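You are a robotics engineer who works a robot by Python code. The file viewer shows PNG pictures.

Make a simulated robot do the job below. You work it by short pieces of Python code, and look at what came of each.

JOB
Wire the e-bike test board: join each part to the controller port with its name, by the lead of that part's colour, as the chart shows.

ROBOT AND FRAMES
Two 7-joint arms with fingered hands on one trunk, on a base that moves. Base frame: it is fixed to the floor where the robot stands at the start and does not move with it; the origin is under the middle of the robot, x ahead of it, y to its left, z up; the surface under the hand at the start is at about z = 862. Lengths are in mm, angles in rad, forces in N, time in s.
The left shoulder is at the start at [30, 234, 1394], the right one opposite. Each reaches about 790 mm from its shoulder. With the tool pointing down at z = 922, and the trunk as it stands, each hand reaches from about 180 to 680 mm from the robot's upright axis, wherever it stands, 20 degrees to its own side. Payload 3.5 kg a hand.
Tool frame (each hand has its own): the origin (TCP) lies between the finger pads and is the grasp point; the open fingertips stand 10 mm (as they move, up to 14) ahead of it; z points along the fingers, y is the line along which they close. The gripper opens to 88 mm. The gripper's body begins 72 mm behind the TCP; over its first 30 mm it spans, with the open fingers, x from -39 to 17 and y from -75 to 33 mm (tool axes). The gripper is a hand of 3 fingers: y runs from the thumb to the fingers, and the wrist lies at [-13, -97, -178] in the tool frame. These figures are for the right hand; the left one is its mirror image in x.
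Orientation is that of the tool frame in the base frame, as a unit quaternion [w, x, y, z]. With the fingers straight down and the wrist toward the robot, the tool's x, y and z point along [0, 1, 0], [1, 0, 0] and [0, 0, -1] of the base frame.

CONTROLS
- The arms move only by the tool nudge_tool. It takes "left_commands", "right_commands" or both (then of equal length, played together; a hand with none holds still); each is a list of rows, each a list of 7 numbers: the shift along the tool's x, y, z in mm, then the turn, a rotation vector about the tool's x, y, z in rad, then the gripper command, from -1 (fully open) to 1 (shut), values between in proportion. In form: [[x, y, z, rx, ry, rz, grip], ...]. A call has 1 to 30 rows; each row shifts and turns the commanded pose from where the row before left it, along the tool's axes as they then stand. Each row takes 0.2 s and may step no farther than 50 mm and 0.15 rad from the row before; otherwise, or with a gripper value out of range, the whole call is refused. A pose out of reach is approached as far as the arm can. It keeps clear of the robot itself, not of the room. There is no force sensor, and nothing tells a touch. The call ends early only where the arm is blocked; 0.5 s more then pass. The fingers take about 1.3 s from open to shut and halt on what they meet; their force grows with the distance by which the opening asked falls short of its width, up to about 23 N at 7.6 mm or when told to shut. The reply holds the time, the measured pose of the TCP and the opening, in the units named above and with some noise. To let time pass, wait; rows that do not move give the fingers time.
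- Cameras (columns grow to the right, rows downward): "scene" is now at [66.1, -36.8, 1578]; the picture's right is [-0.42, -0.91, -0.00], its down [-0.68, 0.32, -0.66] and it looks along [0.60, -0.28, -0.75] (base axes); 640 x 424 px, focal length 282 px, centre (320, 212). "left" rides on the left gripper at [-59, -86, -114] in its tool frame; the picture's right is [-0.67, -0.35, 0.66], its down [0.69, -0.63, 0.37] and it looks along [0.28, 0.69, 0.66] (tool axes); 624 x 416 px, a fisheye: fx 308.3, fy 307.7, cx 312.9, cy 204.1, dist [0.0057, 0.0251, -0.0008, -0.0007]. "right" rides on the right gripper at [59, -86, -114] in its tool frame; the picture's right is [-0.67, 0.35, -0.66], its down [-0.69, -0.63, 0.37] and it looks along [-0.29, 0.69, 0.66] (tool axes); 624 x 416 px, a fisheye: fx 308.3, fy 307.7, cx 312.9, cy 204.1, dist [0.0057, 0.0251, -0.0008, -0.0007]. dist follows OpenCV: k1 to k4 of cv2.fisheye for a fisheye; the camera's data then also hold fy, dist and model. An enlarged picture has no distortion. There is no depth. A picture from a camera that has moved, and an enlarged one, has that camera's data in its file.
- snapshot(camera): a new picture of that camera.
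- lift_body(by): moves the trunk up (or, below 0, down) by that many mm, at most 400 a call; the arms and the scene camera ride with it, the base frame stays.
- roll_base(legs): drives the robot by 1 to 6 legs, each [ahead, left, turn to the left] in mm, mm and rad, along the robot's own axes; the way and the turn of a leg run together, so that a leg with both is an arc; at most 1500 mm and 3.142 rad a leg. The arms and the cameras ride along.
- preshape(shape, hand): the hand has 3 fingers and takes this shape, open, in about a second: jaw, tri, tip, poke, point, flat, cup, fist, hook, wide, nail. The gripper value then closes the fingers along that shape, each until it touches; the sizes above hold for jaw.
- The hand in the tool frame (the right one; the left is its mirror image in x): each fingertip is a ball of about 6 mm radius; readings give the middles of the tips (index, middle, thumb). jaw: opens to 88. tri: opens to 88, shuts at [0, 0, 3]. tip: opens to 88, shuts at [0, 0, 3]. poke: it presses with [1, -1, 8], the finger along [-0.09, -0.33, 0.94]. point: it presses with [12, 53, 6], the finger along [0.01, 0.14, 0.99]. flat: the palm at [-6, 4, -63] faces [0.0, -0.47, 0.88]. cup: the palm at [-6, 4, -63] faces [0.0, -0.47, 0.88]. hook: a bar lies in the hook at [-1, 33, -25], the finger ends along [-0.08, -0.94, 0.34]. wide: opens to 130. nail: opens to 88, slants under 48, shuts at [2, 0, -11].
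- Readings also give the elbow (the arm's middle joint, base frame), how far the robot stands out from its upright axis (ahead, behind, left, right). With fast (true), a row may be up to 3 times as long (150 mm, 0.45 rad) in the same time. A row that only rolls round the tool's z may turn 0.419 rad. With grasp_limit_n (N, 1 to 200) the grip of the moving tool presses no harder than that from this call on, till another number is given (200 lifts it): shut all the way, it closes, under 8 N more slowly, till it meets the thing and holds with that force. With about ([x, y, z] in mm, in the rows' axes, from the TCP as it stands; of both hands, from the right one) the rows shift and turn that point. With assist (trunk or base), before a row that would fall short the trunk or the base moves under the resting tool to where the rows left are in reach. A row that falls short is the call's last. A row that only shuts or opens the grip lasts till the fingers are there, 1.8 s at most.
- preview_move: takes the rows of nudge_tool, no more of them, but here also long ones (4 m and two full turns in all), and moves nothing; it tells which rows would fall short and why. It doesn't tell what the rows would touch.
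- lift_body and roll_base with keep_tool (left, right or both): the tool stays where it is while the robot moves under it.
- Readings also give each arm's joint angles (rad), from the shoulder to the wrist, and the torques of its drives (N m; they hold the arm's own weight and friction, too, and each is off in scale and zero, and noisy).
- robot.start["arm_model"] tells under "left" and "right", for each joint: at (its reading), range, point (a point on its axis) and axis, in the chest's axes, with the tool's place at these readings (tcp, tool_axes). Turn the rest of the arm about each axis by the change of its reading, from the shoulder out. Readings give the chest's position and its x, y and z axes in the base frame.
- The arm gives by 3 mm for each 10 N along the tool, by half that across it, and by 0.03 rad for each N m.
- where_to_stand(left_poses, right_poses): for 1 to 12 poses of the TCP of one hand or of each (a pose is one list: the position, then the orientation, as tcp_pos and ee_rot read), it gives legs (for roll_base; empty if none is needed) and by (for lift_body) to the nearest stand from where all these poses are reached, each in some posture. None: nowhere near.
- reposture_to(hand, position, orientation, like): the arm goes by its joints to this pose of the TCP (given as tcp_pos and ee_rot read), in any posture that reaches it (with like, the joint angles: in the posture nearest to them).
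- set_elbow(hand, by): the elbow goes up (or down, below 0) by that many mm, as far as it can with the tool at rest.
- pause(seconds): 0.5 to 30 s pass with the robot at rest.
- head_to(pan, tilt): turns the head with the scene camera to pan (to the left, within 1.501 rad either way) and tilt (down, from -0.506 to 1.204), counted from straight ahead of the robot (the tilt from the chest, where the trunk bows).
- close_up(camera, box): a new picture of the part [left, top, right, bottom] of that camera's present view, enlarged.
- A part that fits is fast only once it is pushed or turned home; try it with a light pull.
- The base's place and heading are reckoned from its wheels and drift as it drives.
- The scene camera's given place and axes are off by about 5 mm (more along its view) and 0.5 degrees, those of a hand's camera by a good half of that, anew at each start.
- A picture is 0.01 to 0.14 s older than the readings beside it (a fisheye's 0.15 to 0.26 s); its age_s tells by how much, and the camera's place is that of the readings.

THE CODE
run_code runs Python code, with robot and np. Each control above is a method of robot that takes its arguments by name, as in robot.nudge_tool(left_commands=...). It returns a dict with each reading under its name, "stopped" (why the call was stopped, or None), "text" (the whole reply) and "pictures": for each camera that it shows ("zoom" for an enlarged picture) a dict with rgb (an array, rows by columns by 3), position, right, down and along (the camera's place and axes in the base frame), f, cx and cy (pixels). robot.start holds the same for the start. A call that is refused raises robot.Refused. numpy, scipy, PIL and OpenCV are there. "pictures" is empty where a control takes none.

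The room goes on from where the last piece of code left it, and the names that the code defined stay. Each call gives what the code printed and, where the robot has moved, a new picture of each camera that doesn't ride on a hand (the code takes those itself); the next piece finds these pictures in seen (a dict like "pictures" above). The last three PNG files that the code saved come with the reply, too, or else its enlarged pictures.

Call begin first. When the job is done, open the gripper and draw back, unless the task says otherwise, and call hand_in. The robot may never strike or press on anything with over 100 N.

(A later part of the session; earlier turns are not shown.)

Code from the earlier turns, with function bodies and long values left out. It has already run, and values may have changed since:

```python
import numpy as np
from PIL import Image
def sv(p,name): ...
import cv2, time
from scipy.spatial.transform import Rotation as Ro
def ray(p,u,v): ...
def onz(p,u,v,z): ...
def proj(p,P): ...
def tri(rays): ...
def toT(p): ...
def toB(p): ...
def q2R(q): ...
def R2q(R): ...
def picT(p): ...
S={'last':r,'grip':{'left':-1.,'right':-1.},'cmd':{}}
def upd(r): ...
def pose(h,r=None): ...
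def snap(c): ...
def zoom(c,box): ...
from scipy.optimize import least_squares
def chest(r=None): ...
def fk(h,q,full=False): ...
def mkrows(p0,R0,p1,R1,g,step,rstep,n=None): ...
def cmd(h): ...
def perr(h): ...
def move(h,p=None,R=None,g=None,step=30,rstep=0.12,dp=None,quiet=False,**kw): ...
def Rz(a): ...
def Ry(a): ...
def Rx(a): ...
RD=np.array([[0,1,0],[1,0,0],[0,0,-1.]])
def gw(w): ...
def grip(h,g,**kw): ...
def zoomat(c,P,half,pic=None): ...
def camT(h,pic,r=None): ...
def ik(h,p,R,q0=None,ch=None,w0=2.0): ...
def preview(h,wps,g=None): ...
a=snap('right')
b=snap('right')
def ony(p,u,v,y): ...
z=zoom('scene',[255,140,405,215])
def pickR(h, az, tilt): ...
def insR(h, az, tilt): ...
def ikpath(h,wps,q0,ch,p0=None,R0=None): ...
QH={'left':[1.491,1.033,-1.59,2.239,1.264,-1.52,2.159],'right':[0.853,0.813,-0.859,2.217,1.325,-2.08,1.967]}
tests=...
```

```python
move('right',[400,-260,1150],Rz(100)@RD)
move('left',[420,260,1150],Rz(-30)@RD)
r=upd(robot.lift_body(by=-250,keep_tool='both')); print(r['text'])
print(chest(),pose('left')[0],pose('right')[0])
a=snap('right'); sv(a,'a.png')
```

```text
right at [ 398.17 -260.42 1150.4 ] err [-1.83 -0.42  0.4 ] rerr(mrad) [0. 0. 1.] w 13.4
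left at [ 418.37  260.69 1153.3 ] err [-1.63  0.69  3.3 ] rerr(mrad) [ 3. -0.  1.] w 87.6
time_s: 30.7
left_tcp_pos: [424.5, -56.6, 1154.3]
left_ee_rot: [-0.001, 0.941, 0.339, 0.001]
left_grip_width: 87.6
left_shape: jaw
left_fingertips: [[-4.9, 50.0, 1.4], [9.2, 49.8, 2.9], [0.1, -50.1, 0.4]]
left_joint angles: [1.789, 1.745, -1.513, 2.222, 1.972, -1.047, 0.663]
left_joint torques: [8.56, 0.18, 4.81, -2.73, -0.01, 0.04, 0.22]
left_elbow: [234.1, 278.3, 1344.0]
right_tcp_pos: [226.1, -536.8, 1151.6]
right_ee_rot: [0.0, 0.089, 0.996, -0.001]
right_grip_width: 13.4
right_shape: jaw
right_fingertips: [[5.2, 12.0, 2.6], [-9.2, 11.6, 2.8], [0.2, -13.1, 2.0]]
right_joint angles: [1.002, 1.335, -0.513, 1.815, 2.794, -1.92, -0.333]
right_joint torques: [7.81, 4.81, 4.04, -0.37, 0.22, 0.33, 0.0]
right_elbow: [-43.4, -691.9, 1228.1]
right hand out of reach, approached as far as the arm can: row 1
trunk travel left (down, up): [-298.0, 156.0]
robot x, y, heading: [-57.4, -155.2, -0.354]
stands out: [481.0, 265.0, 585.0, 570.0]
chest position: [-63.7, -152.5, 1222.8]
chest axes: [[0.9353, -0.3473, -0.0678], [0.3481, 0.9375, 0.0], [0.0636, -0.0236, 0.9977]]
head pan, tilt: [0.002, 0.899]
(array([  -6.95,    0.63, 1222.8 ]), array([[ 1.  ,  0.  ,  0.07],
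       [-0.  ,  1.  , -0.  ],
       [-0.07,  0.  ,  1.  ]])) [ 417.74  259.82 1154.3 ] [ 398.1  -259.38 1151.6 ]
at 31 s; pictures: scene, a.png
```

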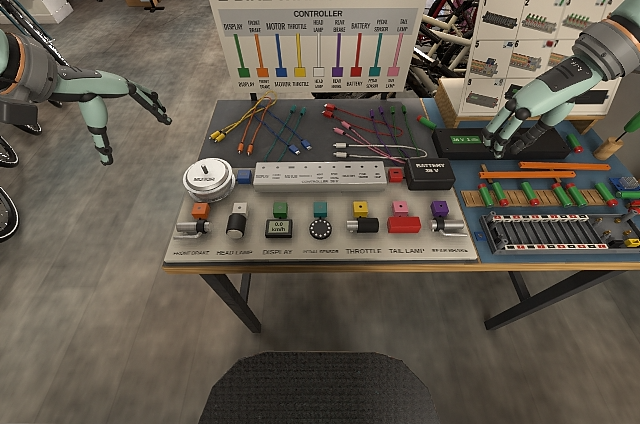

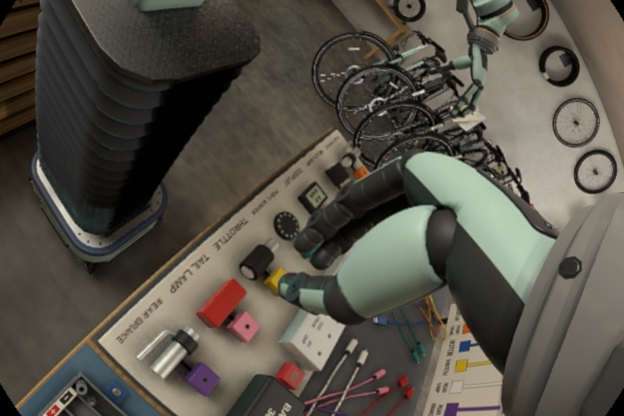

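```python
S['cmd']={}
move('right',[440,-240,1080],Rz(20)@RD)
move('left',[440,240,1080],Rz(-20)@RD)
CH=[]
for by in (-70,-70):
    r=upd(robot.lift_body(by=by,keep_tool='both')); print(r['stopped'],r['trunk travel left (down, up)'],chest()[0],chest()[1][2,0],pose('left')[0],pose('right')[0],r['stands out'])
    CH.append(chest())
print(r['text'])
```

```text
right at [ 439.47 -240.36 1079.9 ] err [-0.53 -0.36 -0.1 ] rerr(mrad) [ 5. -3. -4.] w 13.4
left at [ 439.53  240.37 1080.6 ] err [-0.47  0.37  0.6 ] rerr(mrad) [ 1.  4. -1.] w 87.6
None [-228.0, 226.0] [  13.21   -0.55 1151.2 ] -0.13769999999999996 [ 439.05  240.51 1080.9 ] [ 439.92 -241.58 1079.  ] [504.0, 265.0, 577.0, 577.0]
None [-158.0, 296.0] [  41.93   -0.39 1077.7 ] -0.22909999999999997 [ 439.    240.07 1082.4 ] [ 439.58 -241.81 1079.5 ] [503.0, 265.0, 576.0, 574.0]
time_s: 38.7
left_tcp_pos: [437.6, -82.5, 1082.4]
left_ee_rot: [-0.001, 0.908, 0.419, 0.0]
left_grip_width: 87.6
left_shape: jaw
left_fingertips: [[-4.9, 50.0, 1.4], [9.2, 49.8, 2.9], [0.1, -50.1, 0.4]]
left_joint angles: [2.117, 1.777, -1.349, 2.258, 2.155, -1.426, 1.08]
left_joint torques: [7.65, -1.41, 4.0, -3.64, -0.12, -0.02, 0.21]
left_elbow: [278.8, 259.7, 1204.8]
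right_tcp_pos: [271.1, -534.7, 1079.5]
right_ee_rot: [-0.003, 0.71, 0.704, 0.0]
right_grip_width: 13.6
right_shape: jaw
right_fingertips: [[5.2, 12.0, 2.6], [-9.2, 11.6, 2.8], [0.2, -13.1, 2.0]]
right_joint angles: [1.384, 1.639, -0.499, 2.227, 2.197, -1.682, 1.218]
right_joint torques: [5.64, 3.18, 3.21, -2.61, -0.24, 0.2, 0.0]
right_elbow: [-42.0, -707.6, 1155.0]
trunk travel left (down, up): [-158.0, 296.0]
robot x, y, heading: [-57.4, -155.2, -0.354]
stands out: [503.0, 265.0, 576.0, 574.0]
chest position: [-18.2, -170.4, 1077.7]
chest axes: [[0.9125, -0.3388, -0.2291], [0.3481, 0.9375, 0.0], [0.2147, -0.0798, 0.9734]]
head pan, tilt: [0.002, 0.899]
at 39 s; pictures: scene
```

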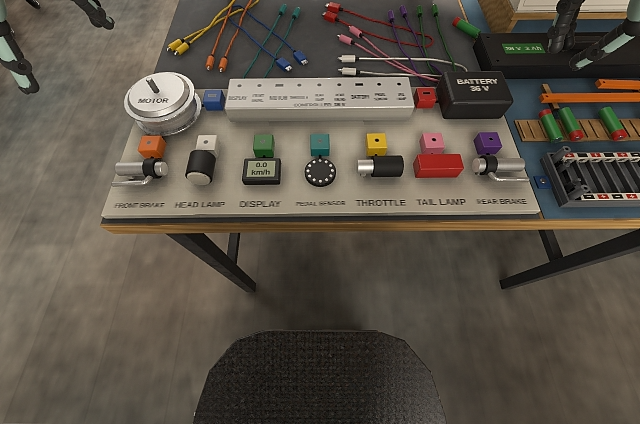

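```python
sc=snap('scene'); print(sc['position'])
for zz in (800,845,880): print(onz(sc,320,331,zz))
print(onz(sc,320,224,862),onz(sc,320,229,840))
r=upd(robot.roll_base(legs=[[100,0,0]])); print(r['stopped'],r['robot x, y, heading'])
sc=snap('scene'); sv(sc,'a.png')
```

```text
[ 183.05   -0.58 1253.  ]
[201.7   -0.42 800.  ]
[199.85  -0.44 845.  ]
[198.41  -0.45 880.  ]
[347.36  -0.46 862.  ] [348.08  -0.45 840.  ]
None [33.0, -187.8, -0.355]
at 40 s; pictures: scene, a.png
```

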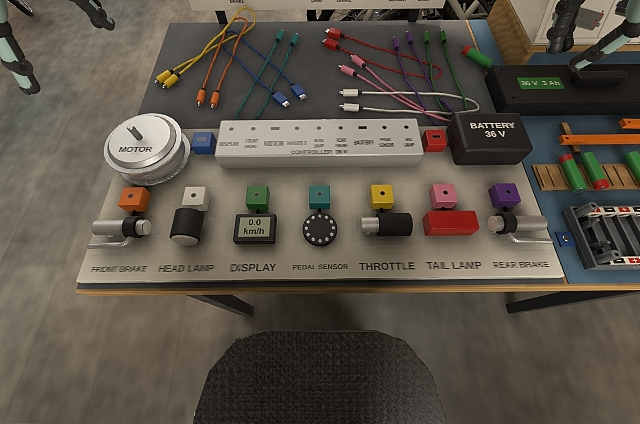

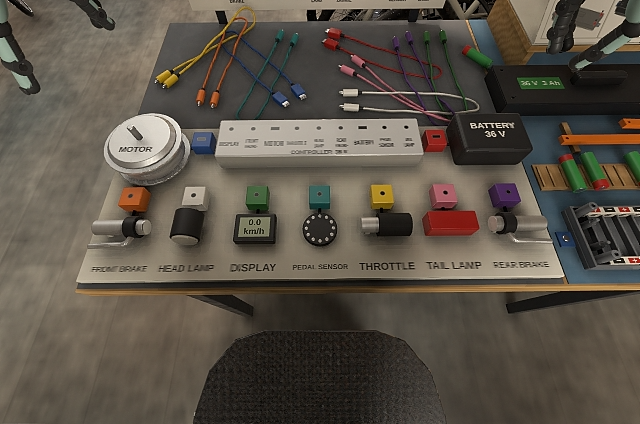

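```python
def resync(h):
    S['cmd'].pop(h,None)
S['cmd']={}
print(pose('left')[0],pose('right')[0])
r=upd(robot.head_to(pan=0,tilt=0.62))
grip('right',gw(60)); 
move('right',[560,-130,1010],Rz(20)@RD)
a=snap('right'); sv(a,'a.png')
move('left',[560,200,1020],Rz(-20)@RD)
b=snap('left'); sv(b,'b.png')
print(S['last']['left_elbow'],S['last']['right_elbow'])
```

```text
[ 537.67  240.5  1081.1 ] [ 537.57 -241.85 1080.  ]
right width 57.9 tips [[4.9, 34.6, 2.7], [-8.7, 35.6, 2.4], [-0.1, -36.7, 2.1]] 
right at [ 559.57 -127.43 1010.5 ] err [-0.43  2.57  0.5 ] rerr(mrad) [ 0.  0. -4.] w 58.1
left at [ 560.61  199.19 1020.8 ] err [ 0.61 -0.81  0.8 ] rerr(mrad) [ 1.  4. -3.] w 87.6
[414.3, 190.9, 1198.8] [176.9, -718.2, 1117.1]
at 47 s; pictures: scene, a.png, b.png
```

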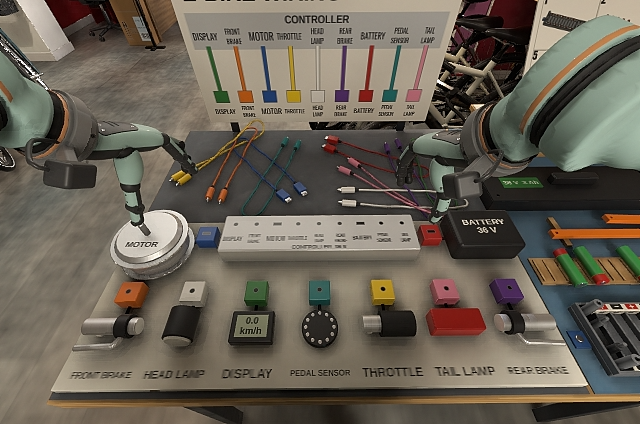

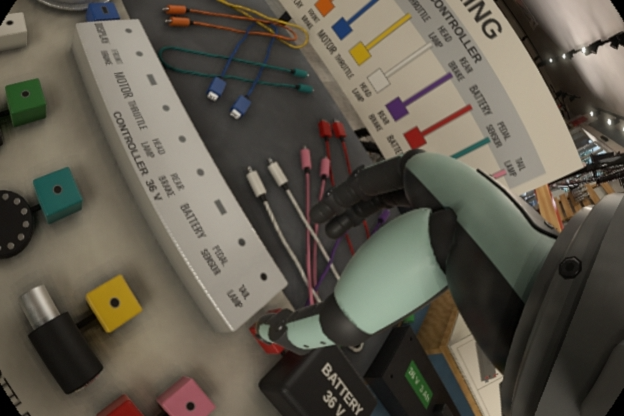

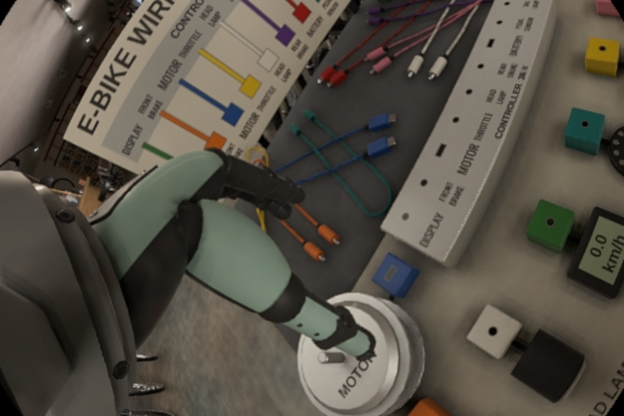

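```python
sc=snap('scene')
for n,s_,ra,lb in [('disp',(234,224),(128,29),(406,215)),('head',(320,223),(182,139),(469,92)),('tail',(404,222),(264,277),None),('green',(257,290),(27,96),(553,222)),('teal',(319,289),(58,192),(585,127)),('yellow',(382,289),(114,302),(603,52)),('white',(194,290),None,(493,331)),('blue',(207,234),(101,9),(395,274))]:
    rs=[ray(sc,*s_)]+([ray(a,*ra)] if ra else [])+([ray(b,*lb)] if lb else [])
    print(n,*tri(rs))
def rect(p,c,size,res=0.2,size2=None):
    sx=size; sy=size2 or size
    xs=c[0]+sx-res*(np.arange(int(2*sx/res))+.5); ys=c[1]+sy-res*(np.arange(int(2*sy/res))+.5)
    X,Y=np.meshgrid(xs,ys,indexing='ij'); P=np.stack([X.ravel(),Y.ravel(),np.full(X.size,c[2])],1)
    uv=proj(p,P).astype(np.float32)-PIXOFF
    return cv2.remap(p['rgb'],uv[:,0].reshape(X.shape),uv[:,1].reshape(X.shape),cv2.INTER_CUBIC),X,Y
PIXOFF=np.float32(0.0)
im,X,Y=rect(sc,[620,0,886],280,0.7,340); Image.fromarray(im).save('a.png')
```

```text
disp [609.26 148.1  895.43] [4.17, 0.68, 4.32]
head [615.15   1.78 889.56] [3.98, 1.86, 3.93]
tail [ 617.58 -148.03  886.03] [1.61, 1.61]
green [493.59  95.4  877.45] [2.06, 1.41, 2.28]
teal [495.68   0.85 874.32] [0.94, 2.54, 3.39]
yellow [496.77 -95.67 873.26] [1.76, 2.18, 3.52]
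white [498.15 194.73 864.28] [0.2, 0.2]
blue [594.69 197.4  883.8 ] [4.02, 2.06, 3.84]
at 47 s; pictures: a.png
```

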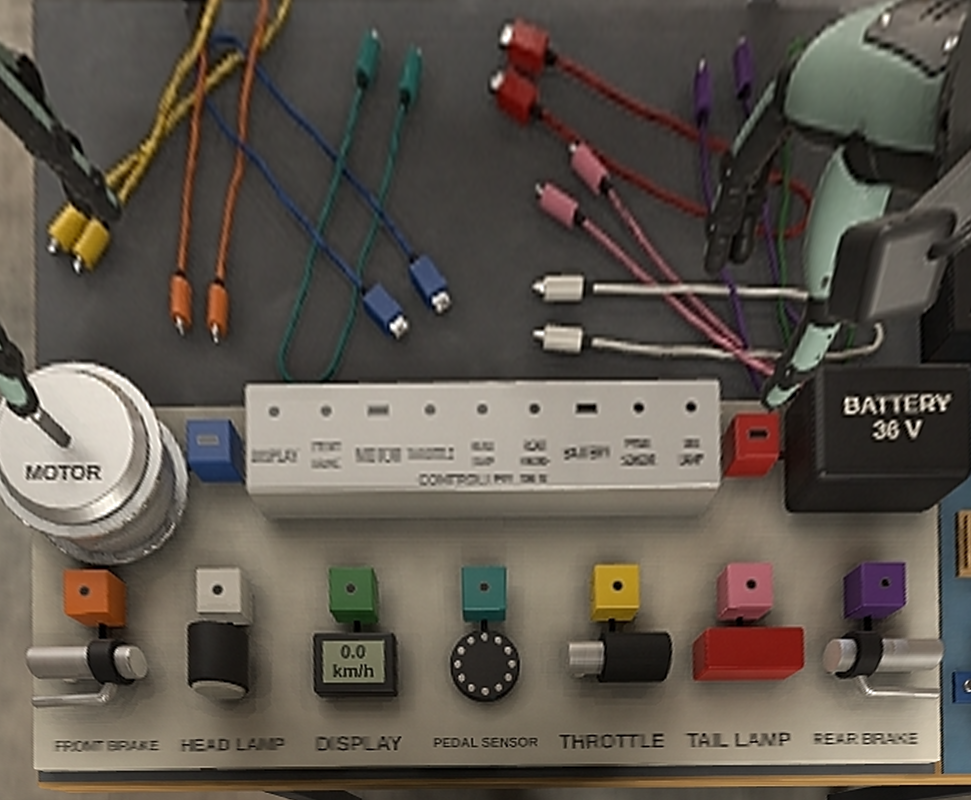

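```python
PIXOFF=np.float32(0.5)
PORTS=['green','orange','blue','yellow','white','purple','red','teal','pink']
LM={}
for i,n in enumerate(PORTS): LM['c_'+n]=np.array([613,148-37*i,890.])
for i,n in enumerate(['orange','white','green','teal','yellow','pink','purple']): LM['p_'+n]=np.array([490,282-94*i,882.])
LM['p_blue']=np.array([594,195,884.]); LM['p_red']=np.array([596,-193,884.])
def isusb(n): return n.endswith('blue') or n.endswith('red')
def findhole(p,P,usb=False,win=12,res=0.2):
    im,X,Y=rect(p,P,win+8,res); f=cv2.GaussianBlur(im.astype(np.float32),(0,0),1.0)
    n=int(9/res); g=np.mgrid[-n:n+1,-n:n+1]*res
    if usb: d=np.maximum(np.abs(g[0])-3.2,np.abs(g[1])-7); kin=(d<-0.8); kout=(d>0.8)&(d<2.0)
    else: d=np.hypot(g[0],g[1]); kin=d<2.8; kout=(d>4.4)&(d<6.4)
    def ms(k):
        k=k.astype(np.float32)/k.sum(); m=cv2.filter2D(f,-1,k); v=cv2.filter2D(f*f,-1,k)-m*m; return m,np.sqrt(np.maximum(v,0).sum(2))
    mi,si=ms(kin); mo,so=ms(kout)
    scr=np.linalg.norm(mi-mo,axis=2)/(si+so+6)
    scr[(np.abs(X-P[0])>win)|(np.abs(Y-P[1])>win)]=0
    i,j=np.unravel_index(scr.argmax(),scr.shape); s=scr[i,j]
    v=mi[i,j]-mo[i,j]; t=((f-mo[i,j])@v)/(v@v)
    dx=X-X[i,j]; dy=Y-Y[i,j]
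    m=(np.abs(dx)<5.2)&(np.abs(dy)<9.5) if usb else np.hypot(dx,dy)<5.6
    w=np.clip((t-0.3)/0.4,0,1)*m
    c=np.array([(w*X).sum()/w.sum(),(w*Y).sum()/w.sum(),P[2]])
    return c,float(s),float(w.sum()*res*res),im
OBS=[]
def observe(c,names=None,maxd=480,win=12,store=True):
    pic=snap(c); H,W=pic['rgb'].shape[:2]; out=[]; tiles=[]
    for n in (names or LM):
        P=LM[n]; v=P-pic['position']; d=np.linalg.norm(v)
        if v@pic['along']<0.3*d or (c!='scene' and d>maxd) or -v[2]/d<0.35: continue
        u,w=proj(pic,P)[0]
        if not(25<u<W-25 and 25<w<H-25): continue
        half=max(24*pic['f']/d,H/12 if c=='scene' else 40)
        z=zoomat(c,P,half,pic)
        q,s,ar,im=findhole(z,P,isusb(n),win)
        if s<2.0: continue
        o=z['position']; dd=(q-o)/np.linalg.norm(q-o)
        C=np.stack([pic['right'],pic['down'],pic['along']],1)
        out.append(dict(cam=c,n=n,o=o,C=C,d=C.T@dd,q=q,s=s,ar=ar,view=S.get('view',0)))
        tiles.append(im)
    if store: OBS.extend(out); S['view']=S.get('view',0)+1
    return out,tiles
t0=time.time(); alltiles=[]
for c in ('scene','left','right'):
    o,t=observe(c); alltiles+=t
    for x in o: print(c,x['n'],x['q']-LM[x['n']],round(x['s'],1),round(x['ar'],1))
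print(time.time()-t0)
def sheet(tiles,name,cols=8):
    h,w=tiles[0].shape[:2]; rows=(len(tiles)+cols-1)//cols; im=np.zeros((rows*h,cols*w,3),np.uint8)
    for i,t in enumerate(tiles): im[i//cols*h:(i//cols+1)*h,i%cols*w:(i%cols+1)*w]=t
    Image.fromarray(im).save(name)
sheet([cv2.resize(t,(120,120)) for t in alltiles],'a.png',10)
```

```text
scene c_green [-5.56 -2.54  0.  ] 13.5 37.9
scene c_orange [-5.08 -1.5   0.  ] 13.7 37.9
scene c_blue [-4.76 -0.56  0.  ] 13.9 83.4
scene c_yellow [-4.37  0.47  0.  ] 13.6 37.8
scene c_white [-3.91  1.45  0.  ] 13.8 37.7
scene c_purple [-3.57  2.37  0.  ] 13.0 37.2
scene c_red [-3.17  3.32  0.  ] 14.8 79.9
scene c_teal [-2.81  4.26  0.  ] 20.0 36.2
scene c_pink [-2.41  5.16  0.  ] 20.2 36.1
scene p_orange [-2.64  0.62  0.  ] 11.1 34.5
scene p_white [-1.72  0.65  0.  ] 16.8 38.5
scene p_green [-0.74  0.57  0.  ] 5.3 30.7
scene p_teal [0.16 0.36 0.  ] 7.7 31.7
scene p_yellow [1.1  0.09 0.  ] 11.0 35.4
scene p_pink [ 2.07 -0.33  0.  ] 17.6 34.0
scene p_purple [ 3.03 -0.84  0.  ] 9.5 31.0
scene p_blue [-1.52 -0.66  0.  ] 3.8 104.1
scene p_red [0.6  0.76 0.  ] 9.1 71.6
left c_green [4.16 0.53 0.  ] 14.0 39.6
left c_orange [4.79 0.58 0.  ] 13.0 38.1
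left c_blue [5.35 0.65 0.  ] 19.8 83.3
left c_yellow [5.72 0.97 0.  ] 22.4 37.4
left c_white [6.39 1.04 0.  ] 21.2 37.0
left c_purple [6.78 1.4  0.  ] 21.4 36.3
left c_red [7.35 1.54 0.  ] 23.8 81.1
left p_white [5.9  5.51 0.  ] 20.6 38.5
left p_green [7.37 3.76 0.  ] 4.3 30.6
left p_teal [8.83 2.22 0.  ] 10.0 31.0
left p_blue [8.65 6.07 0.  ] 3.7 99.4
right c_green [-4.01  3.07  0.  ] 13.5 39.6
right c_orange [-3.37  2.95  0.  ] 14.8 39.7
right c_blue [-2.89  2.7   0.  ] 12.5 86.8
right c_yellow [-2.4   2.74  0.  ] 14.5 39.8
right c_white [-1.82  2.65  0.  ] 13.7 39.8
right c_purple [-1.3   2.48  0.  ] 14.8 39.7
right c_red [-0.8  2.4  0. ] 13.3 86.0
right c_teal [-0.3   2.29  0.  ] 9.6 38.9
right c_pink [0.26 2.25 0.  ] 23.3 38.1
right p_teal [ 0.05 -1.07  0.  ] 9.7 32.5
right p_yellow [ 1.42 -3.18  0.  ] 16.3 38.0
64.81399083137512
at 47 s; pictures: a.png
```

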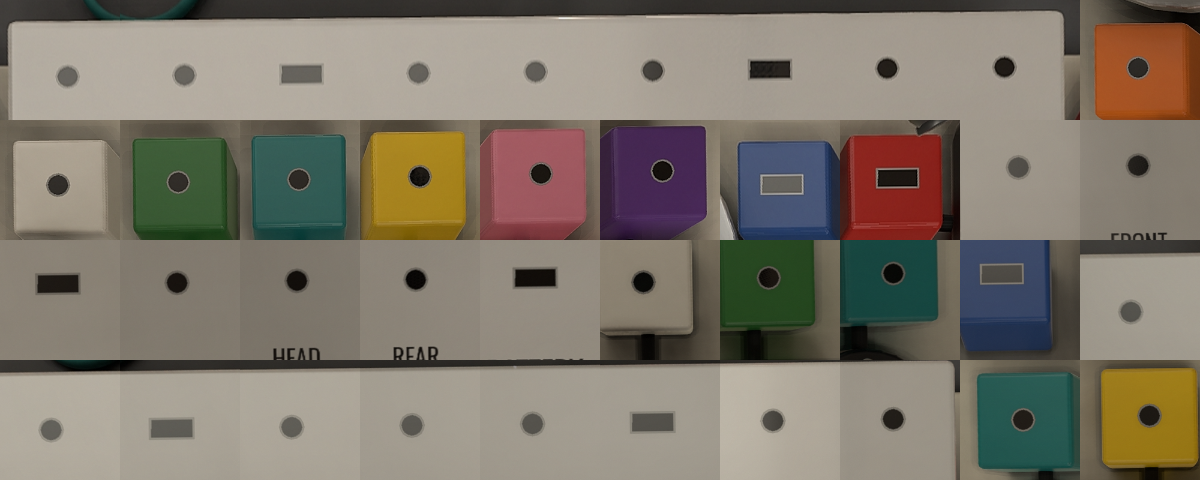

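```python
SUB=['c_green','c_yellow','c_white','c_purple','c_pink','c_teal','c_orange','p_orange','p_white','p_green','p_teal','p_yellow','p_pink','p_purple']
def elb(h): return toT(S['last'][h+'_elbow'])
move('left',[520,330,1080],Rz(-20)@RD)
for p,R in [([540,-40,990],Rz(0)@RD),([600,-20,980],Rz(60)@RD),([540,-120,1020],Rz(75)@Ry(15)@RD),([500,-150,1040],Rz(10)@Ry(20)@RD),([560,-60,960],Rz(40)@Ry(-25)@RD)]:
    if not move('right',p,R): break
    o,t=observe('right',SUB,maxd=400); print(len(o),elb('right'),S['last']['right_joint angles'])
```

```text
left at [ 517.56  330.4  1079.2 ] err [-2.44  0.4  -0.8 ] rerr(mrad) [ 1.  1. -3.] w 87.6
right at [541.05 -37.79 991.2 ] err [1.05 2.21 1.2 ] rerr(mrad) [-3. -5. -1.] w 58.1
9 [ 475.6  -336.39 1170.5 ] [1.92, 0.866, -1.21, 2.232, 1.932, -2.087, 2.471]
right at [599.7  -17.92 982.1 ] err [-0.3   2.08  2.1 ] rerr(mrad) [-2.  0.  4.] w 58.1
9 [ 470.78 -351.61 1039.7 ] [1.429, 0.766, -0.714, 1.895, 1.843, -1.681, 0.778]
right at [ 540.76 -120.09 1022.4 ] err [ 0.76 -0.09  2.4 ] rerr(mrad) [ 1. -5.  2.] w 58.1
6 [ 445.14 -412.04 1101.1 ] [1.552, 1.054, -0.723, 1.99, 2.41, -1.944, 0.634]
right at [ 499.49 -150.06 1041.7 ] err [-0.51 -0.06  1.7 ] rerr(mrad) [-2.  0. -0.] w 58.1
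10 [ 395.19 -441.91 1192.6 ] [1.92, 1.304, -1.087, 2.208, 2.419, -1.95, 1.836]
right at [560.17 -58.65 961.8 ] err [0.17 1.35 1.8 ] rerr(mrad) [-4.  0.  0.] w 58.1
9 [ 404.12 -451.93 1022.7 ] [1.159, 1.1, -0.777, 2.457, 1.045, -1.279, 1.319]
at 60 s; pictures: scene, 170_zoom.png, 171_zoom.png, 172_zoom.png
```

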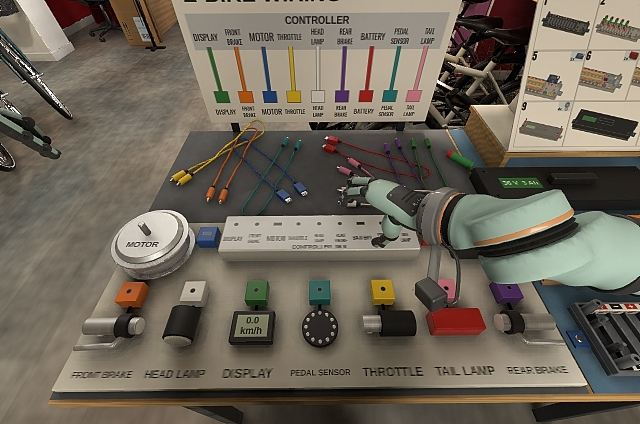

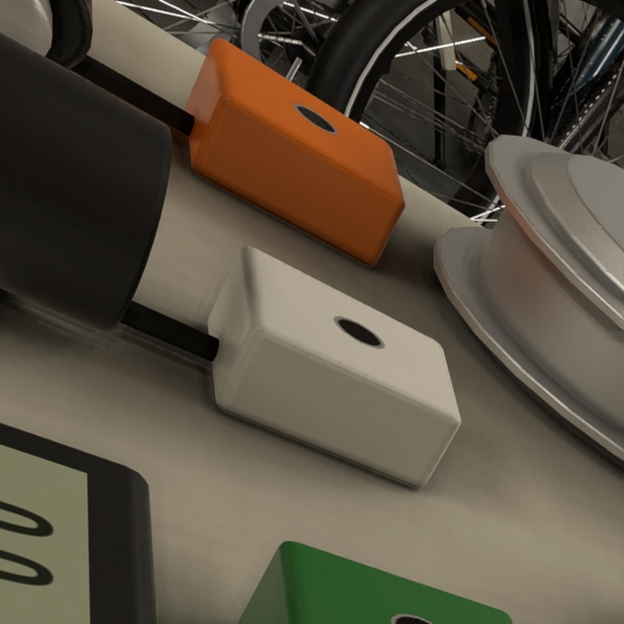

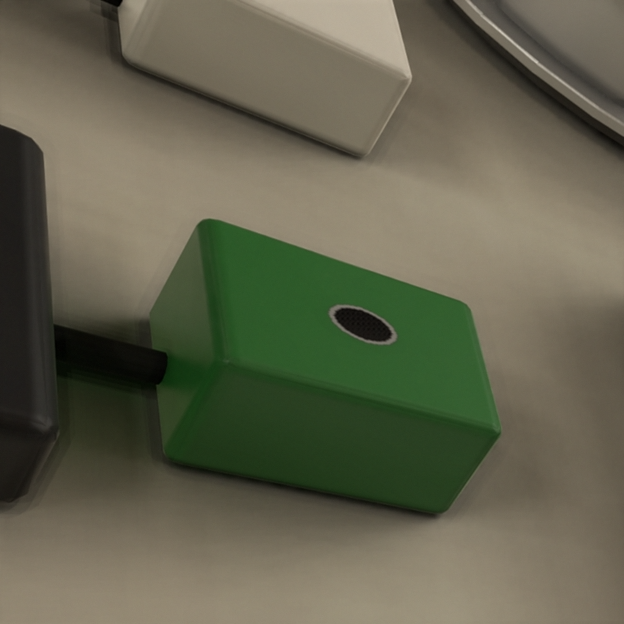

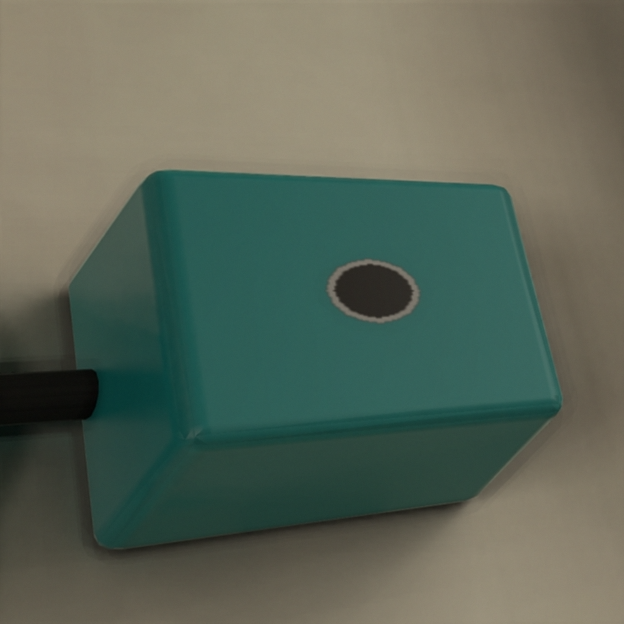

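```python
move('right',[520,-330,1080],Rz(20)@RD)
for p,R in [([540,40,990],Rz(0)@RD),([600,20,980],Rz(-60)@RD),([540,120,1020],Rz(-75)@Ry(15)@RD),([500,150,1040],Rz(-10)@Ry(20)@RD),([560,60,960],Rz(-40)@Ry(-25)@RD)]:
    if not move('left',p,R): break
    o,t=observe('left',SUB,maxd=400); print(len(o),elb('left'),S['last']['left_joint angles'])
move('left',[520,330,1080],Rz(-20)@RD)
for pan,tilt in [(0.35,0.75),(-0.35,0.5)]:
    upd(robot.head_to(pan=pan,tilt=tilt)); o,t=observe('scene',['c_green','c_white','c_pink','p_orange','p_white','p_teal','p_yellow','p_purple']); print(len(o))
upd(robot.head_to(pan=0,tilt=0.62))
```

```text
right at [ 520.6  -328.93 1082.4 ] err [0.6  1.07 2.4 ] rerr(mrad) [ 4. -2. -1.] w 58.1
left at [540.83  41.56 989.6 ] err [ 0.83  1.56 -0.4 ] rerr(mrad) [-2.  1.  0.] w 87.6
9 [ 445.26  333.32 1237.1 ] [2.231, 0.942, -1.55, 2.246, 1.847, -1.686, 2.351]
left at [601.51  20.16 981.  ] err [1.51 0.16 1.  ] rerr(mrad) [-2. -1.  5.] w 87.6
9 [ 459.4   379.59 1138.5 ] [1.782, 1.005, -1.203, 1.922, 1.894, -1.182, 0.653]
left at [ 540.84  120.56 1021.3 ] err [0.84 0.56 1.3 ] rerr(mrad) [-3. -5.  1.] w 87.6
7 [ 417.88  427.04 1175.1 ] [1.876, 1.236, -1.173, 2.007, 2.41, -1.55, 0.375]
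left at [ 499.71  151.95 1041.4 ] err [-0.29  1.95  1.4 ] rerr(mrad) [ 4. -3.  0.] w 87.6
10 [ 368.47  437.56 1235.5 ] [2.239, 1.372, -1.466, 2.22, 2.375, -1.703, 1.674]
left at [560.46  59.69 959.9 ] err [ 0.46 -0.31 -0.1 ] rerr(mrad) [-3.  1.  7.] w 87.6
6 [ 401.21  457.13 1121.7 ] [1.59, 1.297, -1.276, 2.477, 0.845, -1.018, 1.588]
left at [ 519.93  330.32 1079.4 ] err [-0.07  0.32 -0.6 ] rerr(mrad) [-4. -4. -3.] w 87.6
7
6
at 80 s; pictures: scene, 247_zoom.png, 248_zoom.png, 249_zoom.png
```

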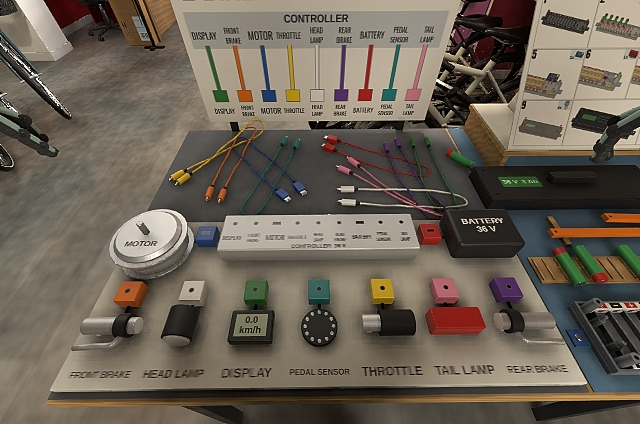

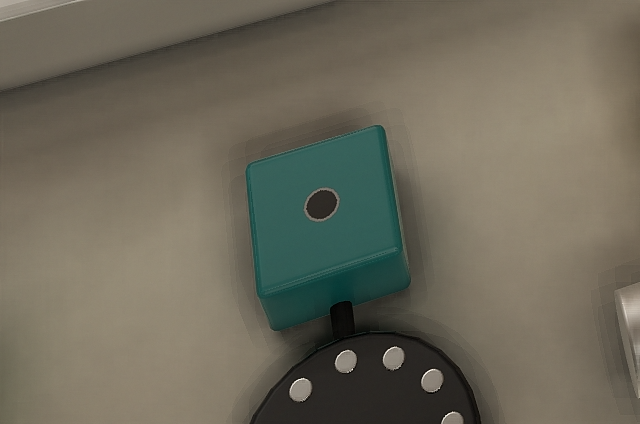

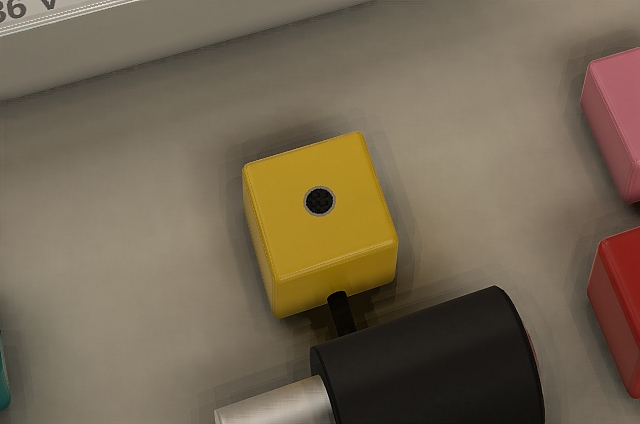

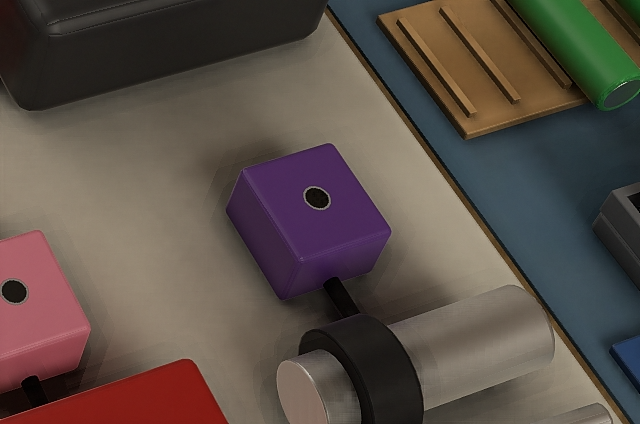

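```python
names=list(LM); cams=['scene','left','right']
def bundle(OBS,pv=(0.5,2.0)):
    views=sorted({o['view'] for o in OBS}); vi={v:i for i,v in enumerate(views)}
    def unpack(x): return x[:18].reshape(3,6),x[18:18+3*len(names)].reshape(-1,3),x[18+3*len(names):].reshape(-1,6)
    ci=np.array([cams.index(o['cam']) for o in OBS]); li=np.array([names.index(o['n']) for o in OBS]); wi=np.array([vi[o['view']] for o in OBS])
    O=np.array([o['o'] for o in OBS]); C=np.array([o['C'] for o in OBS]); D=np.array([o['d'] for o in OBS])
    L0=np.array([LM[n] for n in names])
    def raw(x):
        cc,L,V=unpack(x); t=cc[ci,:3]+V[wi,:3]; R=Ro.from_rotvec((cc[ci,3:]+V[wi,3:])/1000)
        o=O+np.einsum('nij,nj->ni',C,t); d=np.einsum('nij,nj->ni',C,R.apply(D)); d/=np.linalg.norm(d,axis=1)[:,None]
        v=L0[li]+L[li]-o; return v-d*(v*d).sum(1)[:,None]
    def f(x):
        cc,L,V=unpack(x)
        return np.r_[raw(x).ravel()/0.15,(cc[:,:3]/6).ravel(),(cc[:,3:]/12).ravel(),(L/30).ravel(),(V[:,:3]/pv[0]).ravel(),(V[:,3:]/pv[1]).ravel()]
    s=least_squares(f,np.zeros(18+3*len(names)+6*len(views)),loss='soft_l1',f_scale=2.5)
    cc,L,V=unpack(s.x); return cc,L0+L,V,np.linalg.norm(raw(s.x),axis=1),views
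cc,L,V,res,views=bundle(OBS)
print(cc); 
for n,p in zip(names,L): print(n,p)
for v,x in zip(views,V): print(v,[o['cam'] for o in OBS if o['view']==v][0],x)
print(np.sort(res)[-12:],np.median(res))
```

```text
[[ 1.95 -1.66 -5.24  3.3  -5.88 -1.85]
 [ 4.03  0.03 -5.8   2.18  2.2  -0.21]
 [-1.77 -0.71  2.84  4.26 -0.68  1.76]]
c_green [606.4  146.66 895.83]
c_orange [606.95 110.54 895.86]
c_blue [607.53  74.42 895.7 ]
c_yellow [608.01  38.39 895.59]
c_white [608.52   2.34 895.7 ]
c_purple [609.04 -33.71 895.57]
c_red [609.52 -69.8  895.55]
c_teal [ 610.12 -105.84  895.42]
c_pink [ 610.64 -141.92  895.42]
p_orange [486.99 286.04 884.43]
p_white [488.57 191.1  883.82]
p_green [489.95  95.81 883.73]
p_teal [491.35   0.68 883.46]
p_yellow [492.78 -94.5  883.16]
p_pink [ 494.25 -189.98  882.79]
p_purple [ 495.32 -285.03  883.48]
p_blue [595.76 198.68 883.79]
p_red [ 599.11 -192.88  886.32]
0 scene [ 0.01 -0.02 -0.    0.11 -0.04  0.06]
1 left [ 0.47  0.42  0.4  -1.71 -0.01  0.65]
2 right [ 0.37 -0.82 -0.86 -1.07  1.19 -0.01]
3 right [-0.19 -0.73  0.5  -0.52 -0.2   1.28]
4 right [ 0.41  0.05 -0.08  0.23  0.67  0.32]
5 right [ 0.25 -0.01  0.12 -1.92  4.79  5.41]
6 right [ -0.4    1.54   0.08  21.95  -8.43 -37.02]
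7 right [-0.47  0.31  0.15 -1.71 -0.81 -0.22]
8 left [ 0.19 -0.28 -0.19  0.05 -0.74 -1.83]
9 left [-0.69  0.65  0.26 -0.96 -1.67  0.95]
10 left [-0.11 -0.26  0.42 -1.02 -1.64 -4.06]
11 left [ 0.47  0.04 -0.02 11.81  6.98 14.77]
12 left [-0.34 -0.52 -1.2  -1.06 -0.11 -1.52]
13 scene [ 0.03  0.04  0.06  0.35 -0.28 -0.02]
14 scene [-0.02 -0.03 -0.1  -0.37  0.16 -0.09]
[0.14 0.14 0.14 0.15 0.15 0.16 0.19 0.19 0.2  0.21 0.22 0.23] 0.052251515251598074
at 80 s; pictures: none, as the robot has not moved
```

```python
for n,p in zip(names,L): LM[n]=p
def settle(t=0.6): return upd(robot.pause(seconds=t))
OBS0=list(OBS); OBS[:]=[o for o in OBS0 if o['cam']=='scene']
PS=[([540,-40,990],(0,0,0)),([600,-20,980],(60,0,0)),([540,-120,1020],(75,15,0)),([500,-150,1040],(10,20,0)),([560,-60,960],(40,-25,0)),([620,-120,990],(90,0,0)),([560,-150,980],(50,10,15))]
for h,s in (('right',1),('left',-1)):
    for p,(a1,a2,a3) in PS:
        if not move(h,np.array(p)*[1,s,1],Rz(a1*s)@Ry(a2)@Rx(a3*s)@RD,quiet=True): break
        settle(); o,t=observe(h,SUB+['p_blue','p_red'],maxd=380); print(h,len(o),perr(h)[0],perr(h)[1]*1000)
    move(h,[520,-330*s,1080],Rz(20*s)@RD)
cc,L,V,res,views=bundle(OBS)
print(cc); 
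for n,p in zip(names,L): print(n,p)
for v,x in zip(views,V): print(v,[o['cam'] for o in OBS if o['view']==v][0],x)
print(np.sort(res)[-12:],np.median(res))
sv(snap('scene'),'a.png')
```

```text
right 10 [0.22 0.41 2.3 ] [ 0.5  -2.78  0.23]
right 10 [0.2 1.3 1.3] [-0.34 -3.99  5.8 ]
right 7 [0.19 0.87 1.3 ] [0.77 1.04 0.85]
right 9 [-0.44  0.61  2.  ] [ 0.63 -0.65  2.48]
right 10 [0.36 0.25 0.2 ] [-1.29  0.41 -5.18]
right 9 [0.54 1.25 0.7 ] [-0.35  1.97  0.02]
right 9 [-0.58  0.77  1.5 ] [ 3.14 -0.27  1.47]
right at [ 518.7 -330.7 1081.3] err [-1.3 -0.7  1.3] rerr(mrad) [-2.  1.  2.] w 58.1
left 11 [ 1.24 -0.42 -0.4 ] [ 4.43 -0.65  4.16]
left 10 [ 0.46  0.42 -0.  ] [-5.32  1.92  6.65]
left 7 [ 0.94 -0.58  0.6 ] [-1.08 -6.19 -3.33]
left 11 [0.91 0.15 0.5 ] [-0.89 -0.3   4.24]
left 10 [ 1.03  0.75 -0.1 ] [3.19 2.46 5.77]
left 9 [ 1.08 -0.49  0.4 ] [-3.58 -2.67  2.34]
left 9 [1.05 1.27 0.2 ] [-4.38  0.02  0.11]
left at [ 519.77  330.47 1080.4 ] err [-0.23  0.47  0.4 ] rerr(mrad) [-4.  1.  3.] w 87.6
[[ 1.34 -1.59 -4.97  5.4  -4.54 -1.69]
 [ 3.02 -0.6  -5.79  3.81  1.37 -2.54]
 [-1.42 -2.35  1.64 -0.53  0.81 -0.36]]
c_green [606.21 146.01 897.76]
c_orange [606.67 110.09 897.86]
c_blue [608.3   74.41 896.33]
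c_yellow [607.62  38.24 897.78]
c_white [608.08   2.32 897.92]
c_purple [608.56 -33.58 897.82]
c_red [610.34 -69.8  896.21]
c_teal [ 609.52 -105.38  897.77]
c_pink [ 609.96 -141.32  897.87]
p_orange [488.12 285.76 884.66]
p_white [488.94 190.42 885.51]
p_green [490.16  95.59 885.58]
p_teal [491.41   0.78 885.54]
p_yellow [492.65 -94.   885.58]
p_pink [ 493.91 -188.81  885.57]
p_purple [ 495.26 -283.64  885.48]
p_blue [595.59 197.75 885.81]
p_red [ 600.7  -193.38  885.85]
0 scene [-0.04  0.02  0.01  0.35 -0.04 -0.01]
13 scene [ 0.09 -0.08  0.16  0.31  0.49 -0.6 ]
14 scene [-0.04  0.04 -0.2  -0.52 -0.58  0.57]
15 right [-0.53 -0.14 -0.35 -0.9  -0.17  0.21]
16 right [-0.04 -0.19 -0.34 -0.31  0.14  0.76]
17 right [ 0.21 -0.52 -0.15  1.49  0.68  0.78]
18 right [-0.45  0.06  0.35  0.2  -1.1  -0.82]
19 right [ 0.72 -0.43  0.34  1.72  0.1   0.14]
20 right [ 0.04  0.66 -0.49  0.53 -1.08 -0.93]
21 right [ 0.07  0.62  0.71 -3.04  1.47 -0.16]
22 left [ 0.66 -0.03  0.39 -0.28  0.28  0.3 ]
23 left [-0.17  0.11 -0.24 -0.15 -1.5  -0.95]
24 left [-0.05  0.02  0.07  0.78  0.09  0.99]
25 left [-0.01  0.2  -0.78 -0.66  0.62  0.26]
26 left [-0.29 -0.28 -0.5   2.06  1.35 -0.04]
27 left [ 0.32 -0.15  0.91 -1.44  0.58 -0.2 ]
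28 left [-0.39  0.12  0.15 -0.1  -1.44 -0.43]
[0.07 0.07 0.07 0.07 0.07 0.07 0.08 0.08 0.08 0.09 0.1  0.13] 0.033185003929029414
at 124 s; pictures: scene, a.png
```

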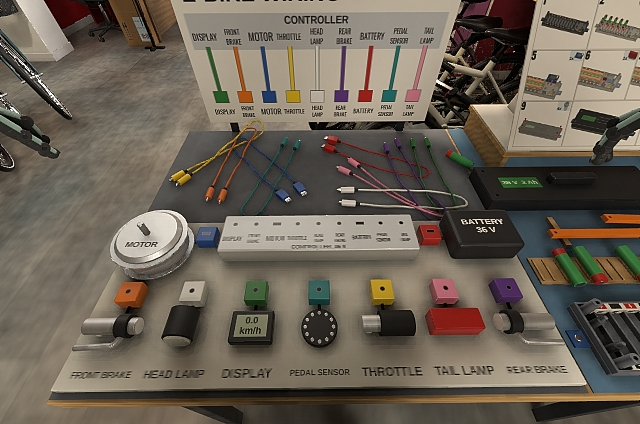

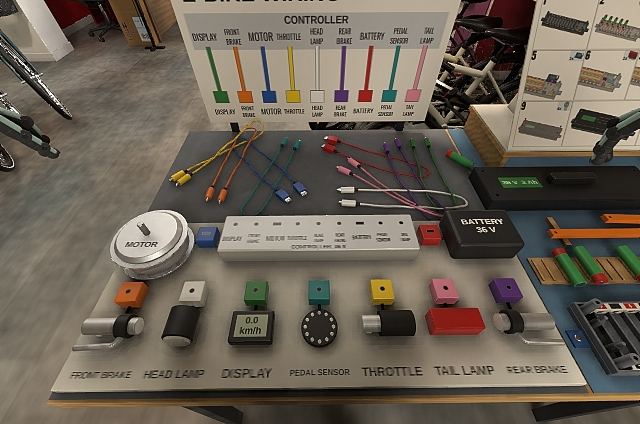

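```python
for n,p in zip(names,L): LM[n]=p.copy()
LM['c_blue']=(LM['c_orange']+LM['c_yellow'])/2; LM['c_red']=(LM['c_purple']+LM['c_teal'])/2
CC={c:cc[i] for i,c in enumerate(cams)}
LM0={k:v.copy() for k,v in LM.items()}
BASEC={}
def fix(c,q):
    C=BASEC[c]; Rw=C@Ro.from_rotvec(CC[c][3:]/1000).as_matrix()@np.linalg.inv(C)
    q['position']=q['position']+C@CC[c][:3]
    for k in ('right','down','along'): q[k]=Rw@q[k]
    return q
def snap(c):
    q=picT(robot.snapshot(camera=c)['pictures'][c]); BASEC[c]=np.stack([q['right'],q['down'],q['along']],1); return fix(c,q)
def zoom(c,box,fresh=False):
    if fresh: snap(c)
    return fix(c,picT(robot.close_up(camera=c,box=[int(round(b)) for b in box])['pictures']['zoom']))
move('right',[690,-130,975],Rz(50)@Ry(0)@RD); 
move('left',[640,120,975],Rz(-30)@RD); settle()
zl=zoomat('left',[690,-60,868],55); sv(zl,'a.png')
zr=zoomat('right',[690,-60,868],55); sv(zr,'b.png')
zs=zoomat('scene',[690,-60,868],36); sv(zs,'c.png')
print(elb('left'),elb('right'))
```

```text
right at [ 689.74 -127.72  974.1 ] err [-0.26  2.28 -0.9 ] rerr(mrad) [0. 2. 0.] w 58.1
left at [640.24 121.9  976.4 ] err [0.24 1.9  1.4 ] rerr(mrad) [-1.  2.  3.] w 87.6
[ 411.26  426.19 1192.  ] [ 443.13 -416.41 1091.7 ]
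at 130 s; pictures: scene, a.png, b.png, c.png
```

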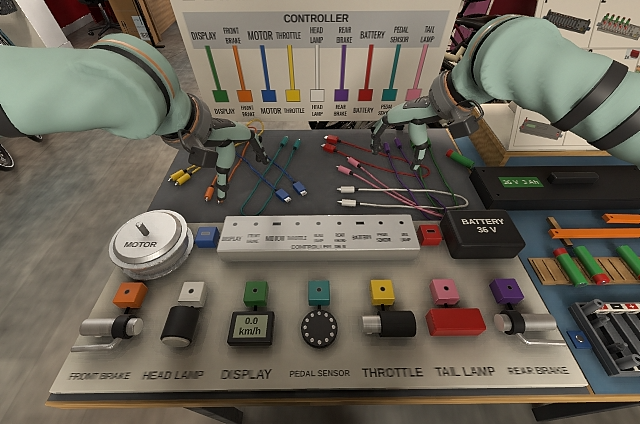

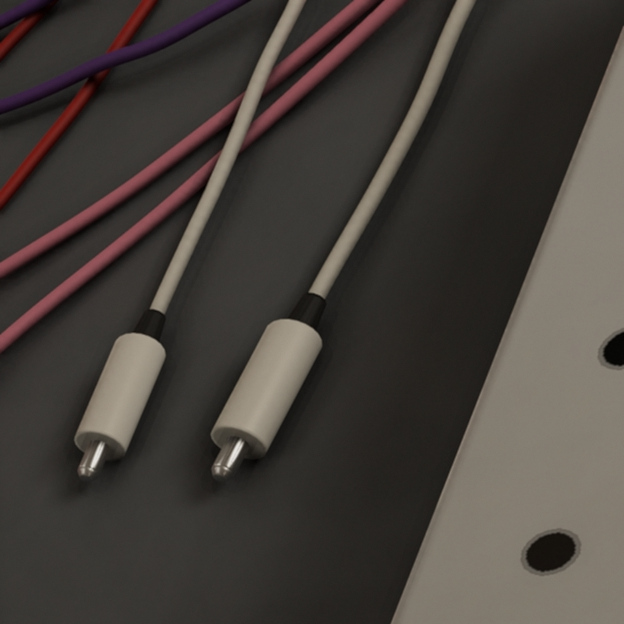

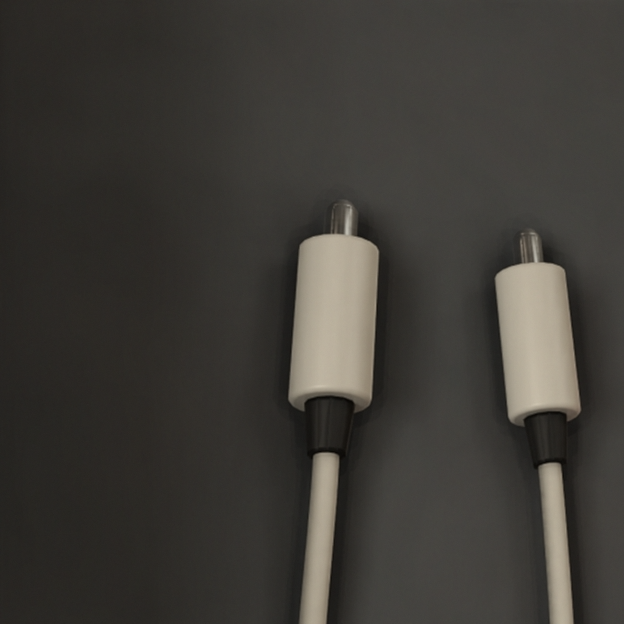

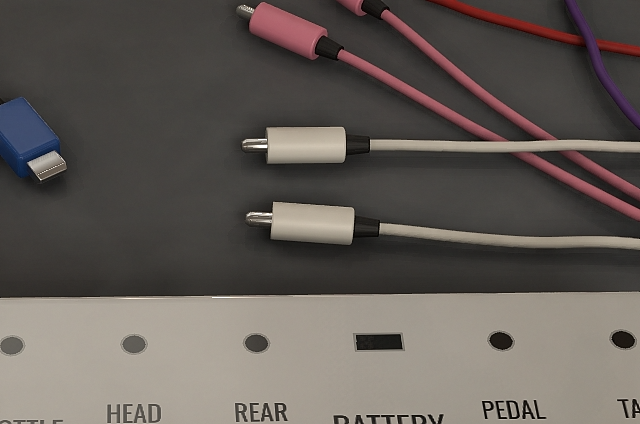

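```python
pts={'n_tip':((221,474),(342,202),(246,219)),'n_front':((238,443),None,(272,220)),'n_rear':(None,(330,403),(353,226)),'n_relief':((317,297),(326,452),(379,229)),
     'f_tip':((87,473),(528,231),(242,146)),'f_front':((99,445),None,(267,146)),'f_rear':(None,(545,418),(345,145)),'f_relief':((155,313),(550,463),(370,145))}
for n,(A,B,C_) in pts.items():
    rs=[ray(p,*uv) for p,uv in ((zl,A),(zr,B),(zs,C_)) if uv]
    print(n,*tri(rs))
c=np.array([680,-60,868]); d=(c-zr['position'])@zr['along']; print('diam',82*d/zr['f'],'pin',28*d/zr['f'],'cable',26*d/zr['f'])
sv(zoomat('left',[700,50,868],45),'a.png'); sv(zoomat('right',[760,-170,868],90),'b.png'); sv(zoomat('scene',[760,-170,868],50),'c.png')
```

```text
n_tip [696.16 -35.7  858.27] [0.3, 0.18, 0.2]
n_front [696.39 -44.59 857.24] [0.08, 0.08]
n_rear [692.74 -72.48 857.93] [0.24, 0.24]
n_relief [691.27 -81.19 858.39] [0.07, 0.06, 0.1]
f_tip [732.3  -35.81 858.49] [0.3, 0.15, 0.42]
f_front [733.32 -44.62 857.4 ] [0.17, 0.17]
f_rear [732.87 -72.76 857.93] [0.16, 0.16]
f_relief [732.7  -81.53 858.5 ] [0.29, 0.14, 0.18]
diam 12.906456611695628 pin 4.407082745457044 cable 4.092291120781541
at 130 s; pictures: a.png, b.png, c.png
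```

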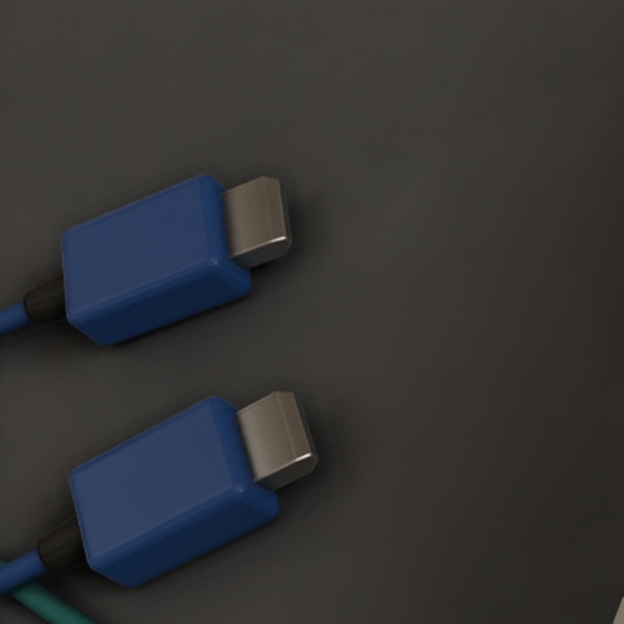

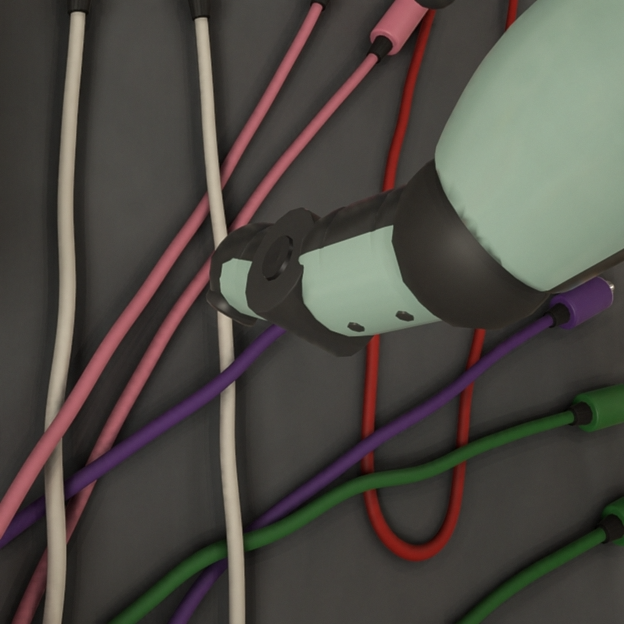

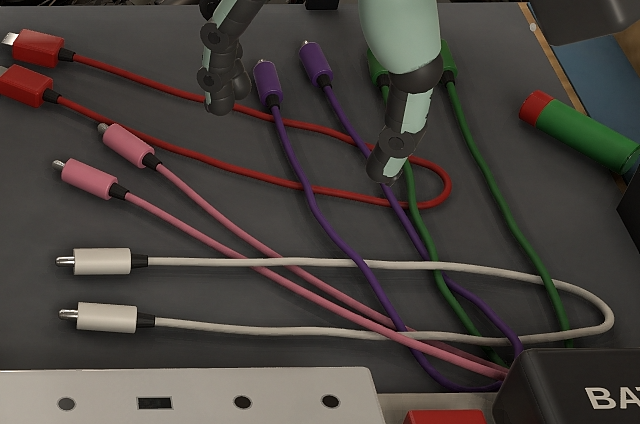

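```python
move('left',[600,260,1010],Rz(-30)@RD)
move('right',[620,-100,1020])
print(preview('right',[([610,-30,1000],insR('right',30,25))])['text'])
q,e,w,pts=ikpath('right',[(np.array([610,-30,1000.]),insR('right',30,25)),(np.array([610,-30,915.]),insR('right',30,25))],S['last']['right_joint angles'],chest()); print(q,e,w,pts[3],pts[5])
q,e,w,pts=ikpath('right',[(np.array([610,-30,1000.]),insR('right',0,25)),(np.array([610,-30,915.]),insR('right',0,25))],S['last']['right_joint angles'],chest()); print(q,e,w,pts[3],pts[5])
move('right',[610,-30,1000],insR('right',30,25),g=gw(14)); settle()
print(elb('right'),S['last']['right_joint angles'])
sv(snap('left'),'a.png'); sv(snap('right'),'b.png')
```

```text
left at [ 600.81  260.63 1009.7 ] err [ 0.81  0.63 -0.3 ] rerr(mrad) [-1.  2.  3.] w 87.6
right at [ 620.51  -98.19 1020.4 ] err [0.51 1.81 0.4 ] rerr(mrad) [-2.  0.  0.] w 58.1
every row is in reach
right fingertips at the last pose, as now bent (base frame): [[516.0, -428.0, 1005.0], [510.0, -430.0, 992.0], [501.0, -357.0, 1001.0]]
[ 0.73  0.21 -0.79  2.19  0.15 -2.19  2.97] 0.0337906549977143 0.05723667190341168 [ 351.47 -255.85  814.49] [417.34 -29.33 978.59]
[ 0.62 -0.32 -0.63  1.82 -0.53 -2.22  2.97] 0.05890939612389659 0.23083164763468386 [ 289.49 -111.35  813.93] [443.45  66.89 978.58]
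STOPPED stopped in row 17 (right hand): the arm was blocked; the commanded pose is now the measured one
[ 618.92  -50.91 1020.9 ]
[ 449.44 -336.57  941.1 ] [1.15, 0.6, -0.689, 2.368, 0.972, -2.382, 2.985]
at 138 s; pictures: scene, a.png, b.png
```

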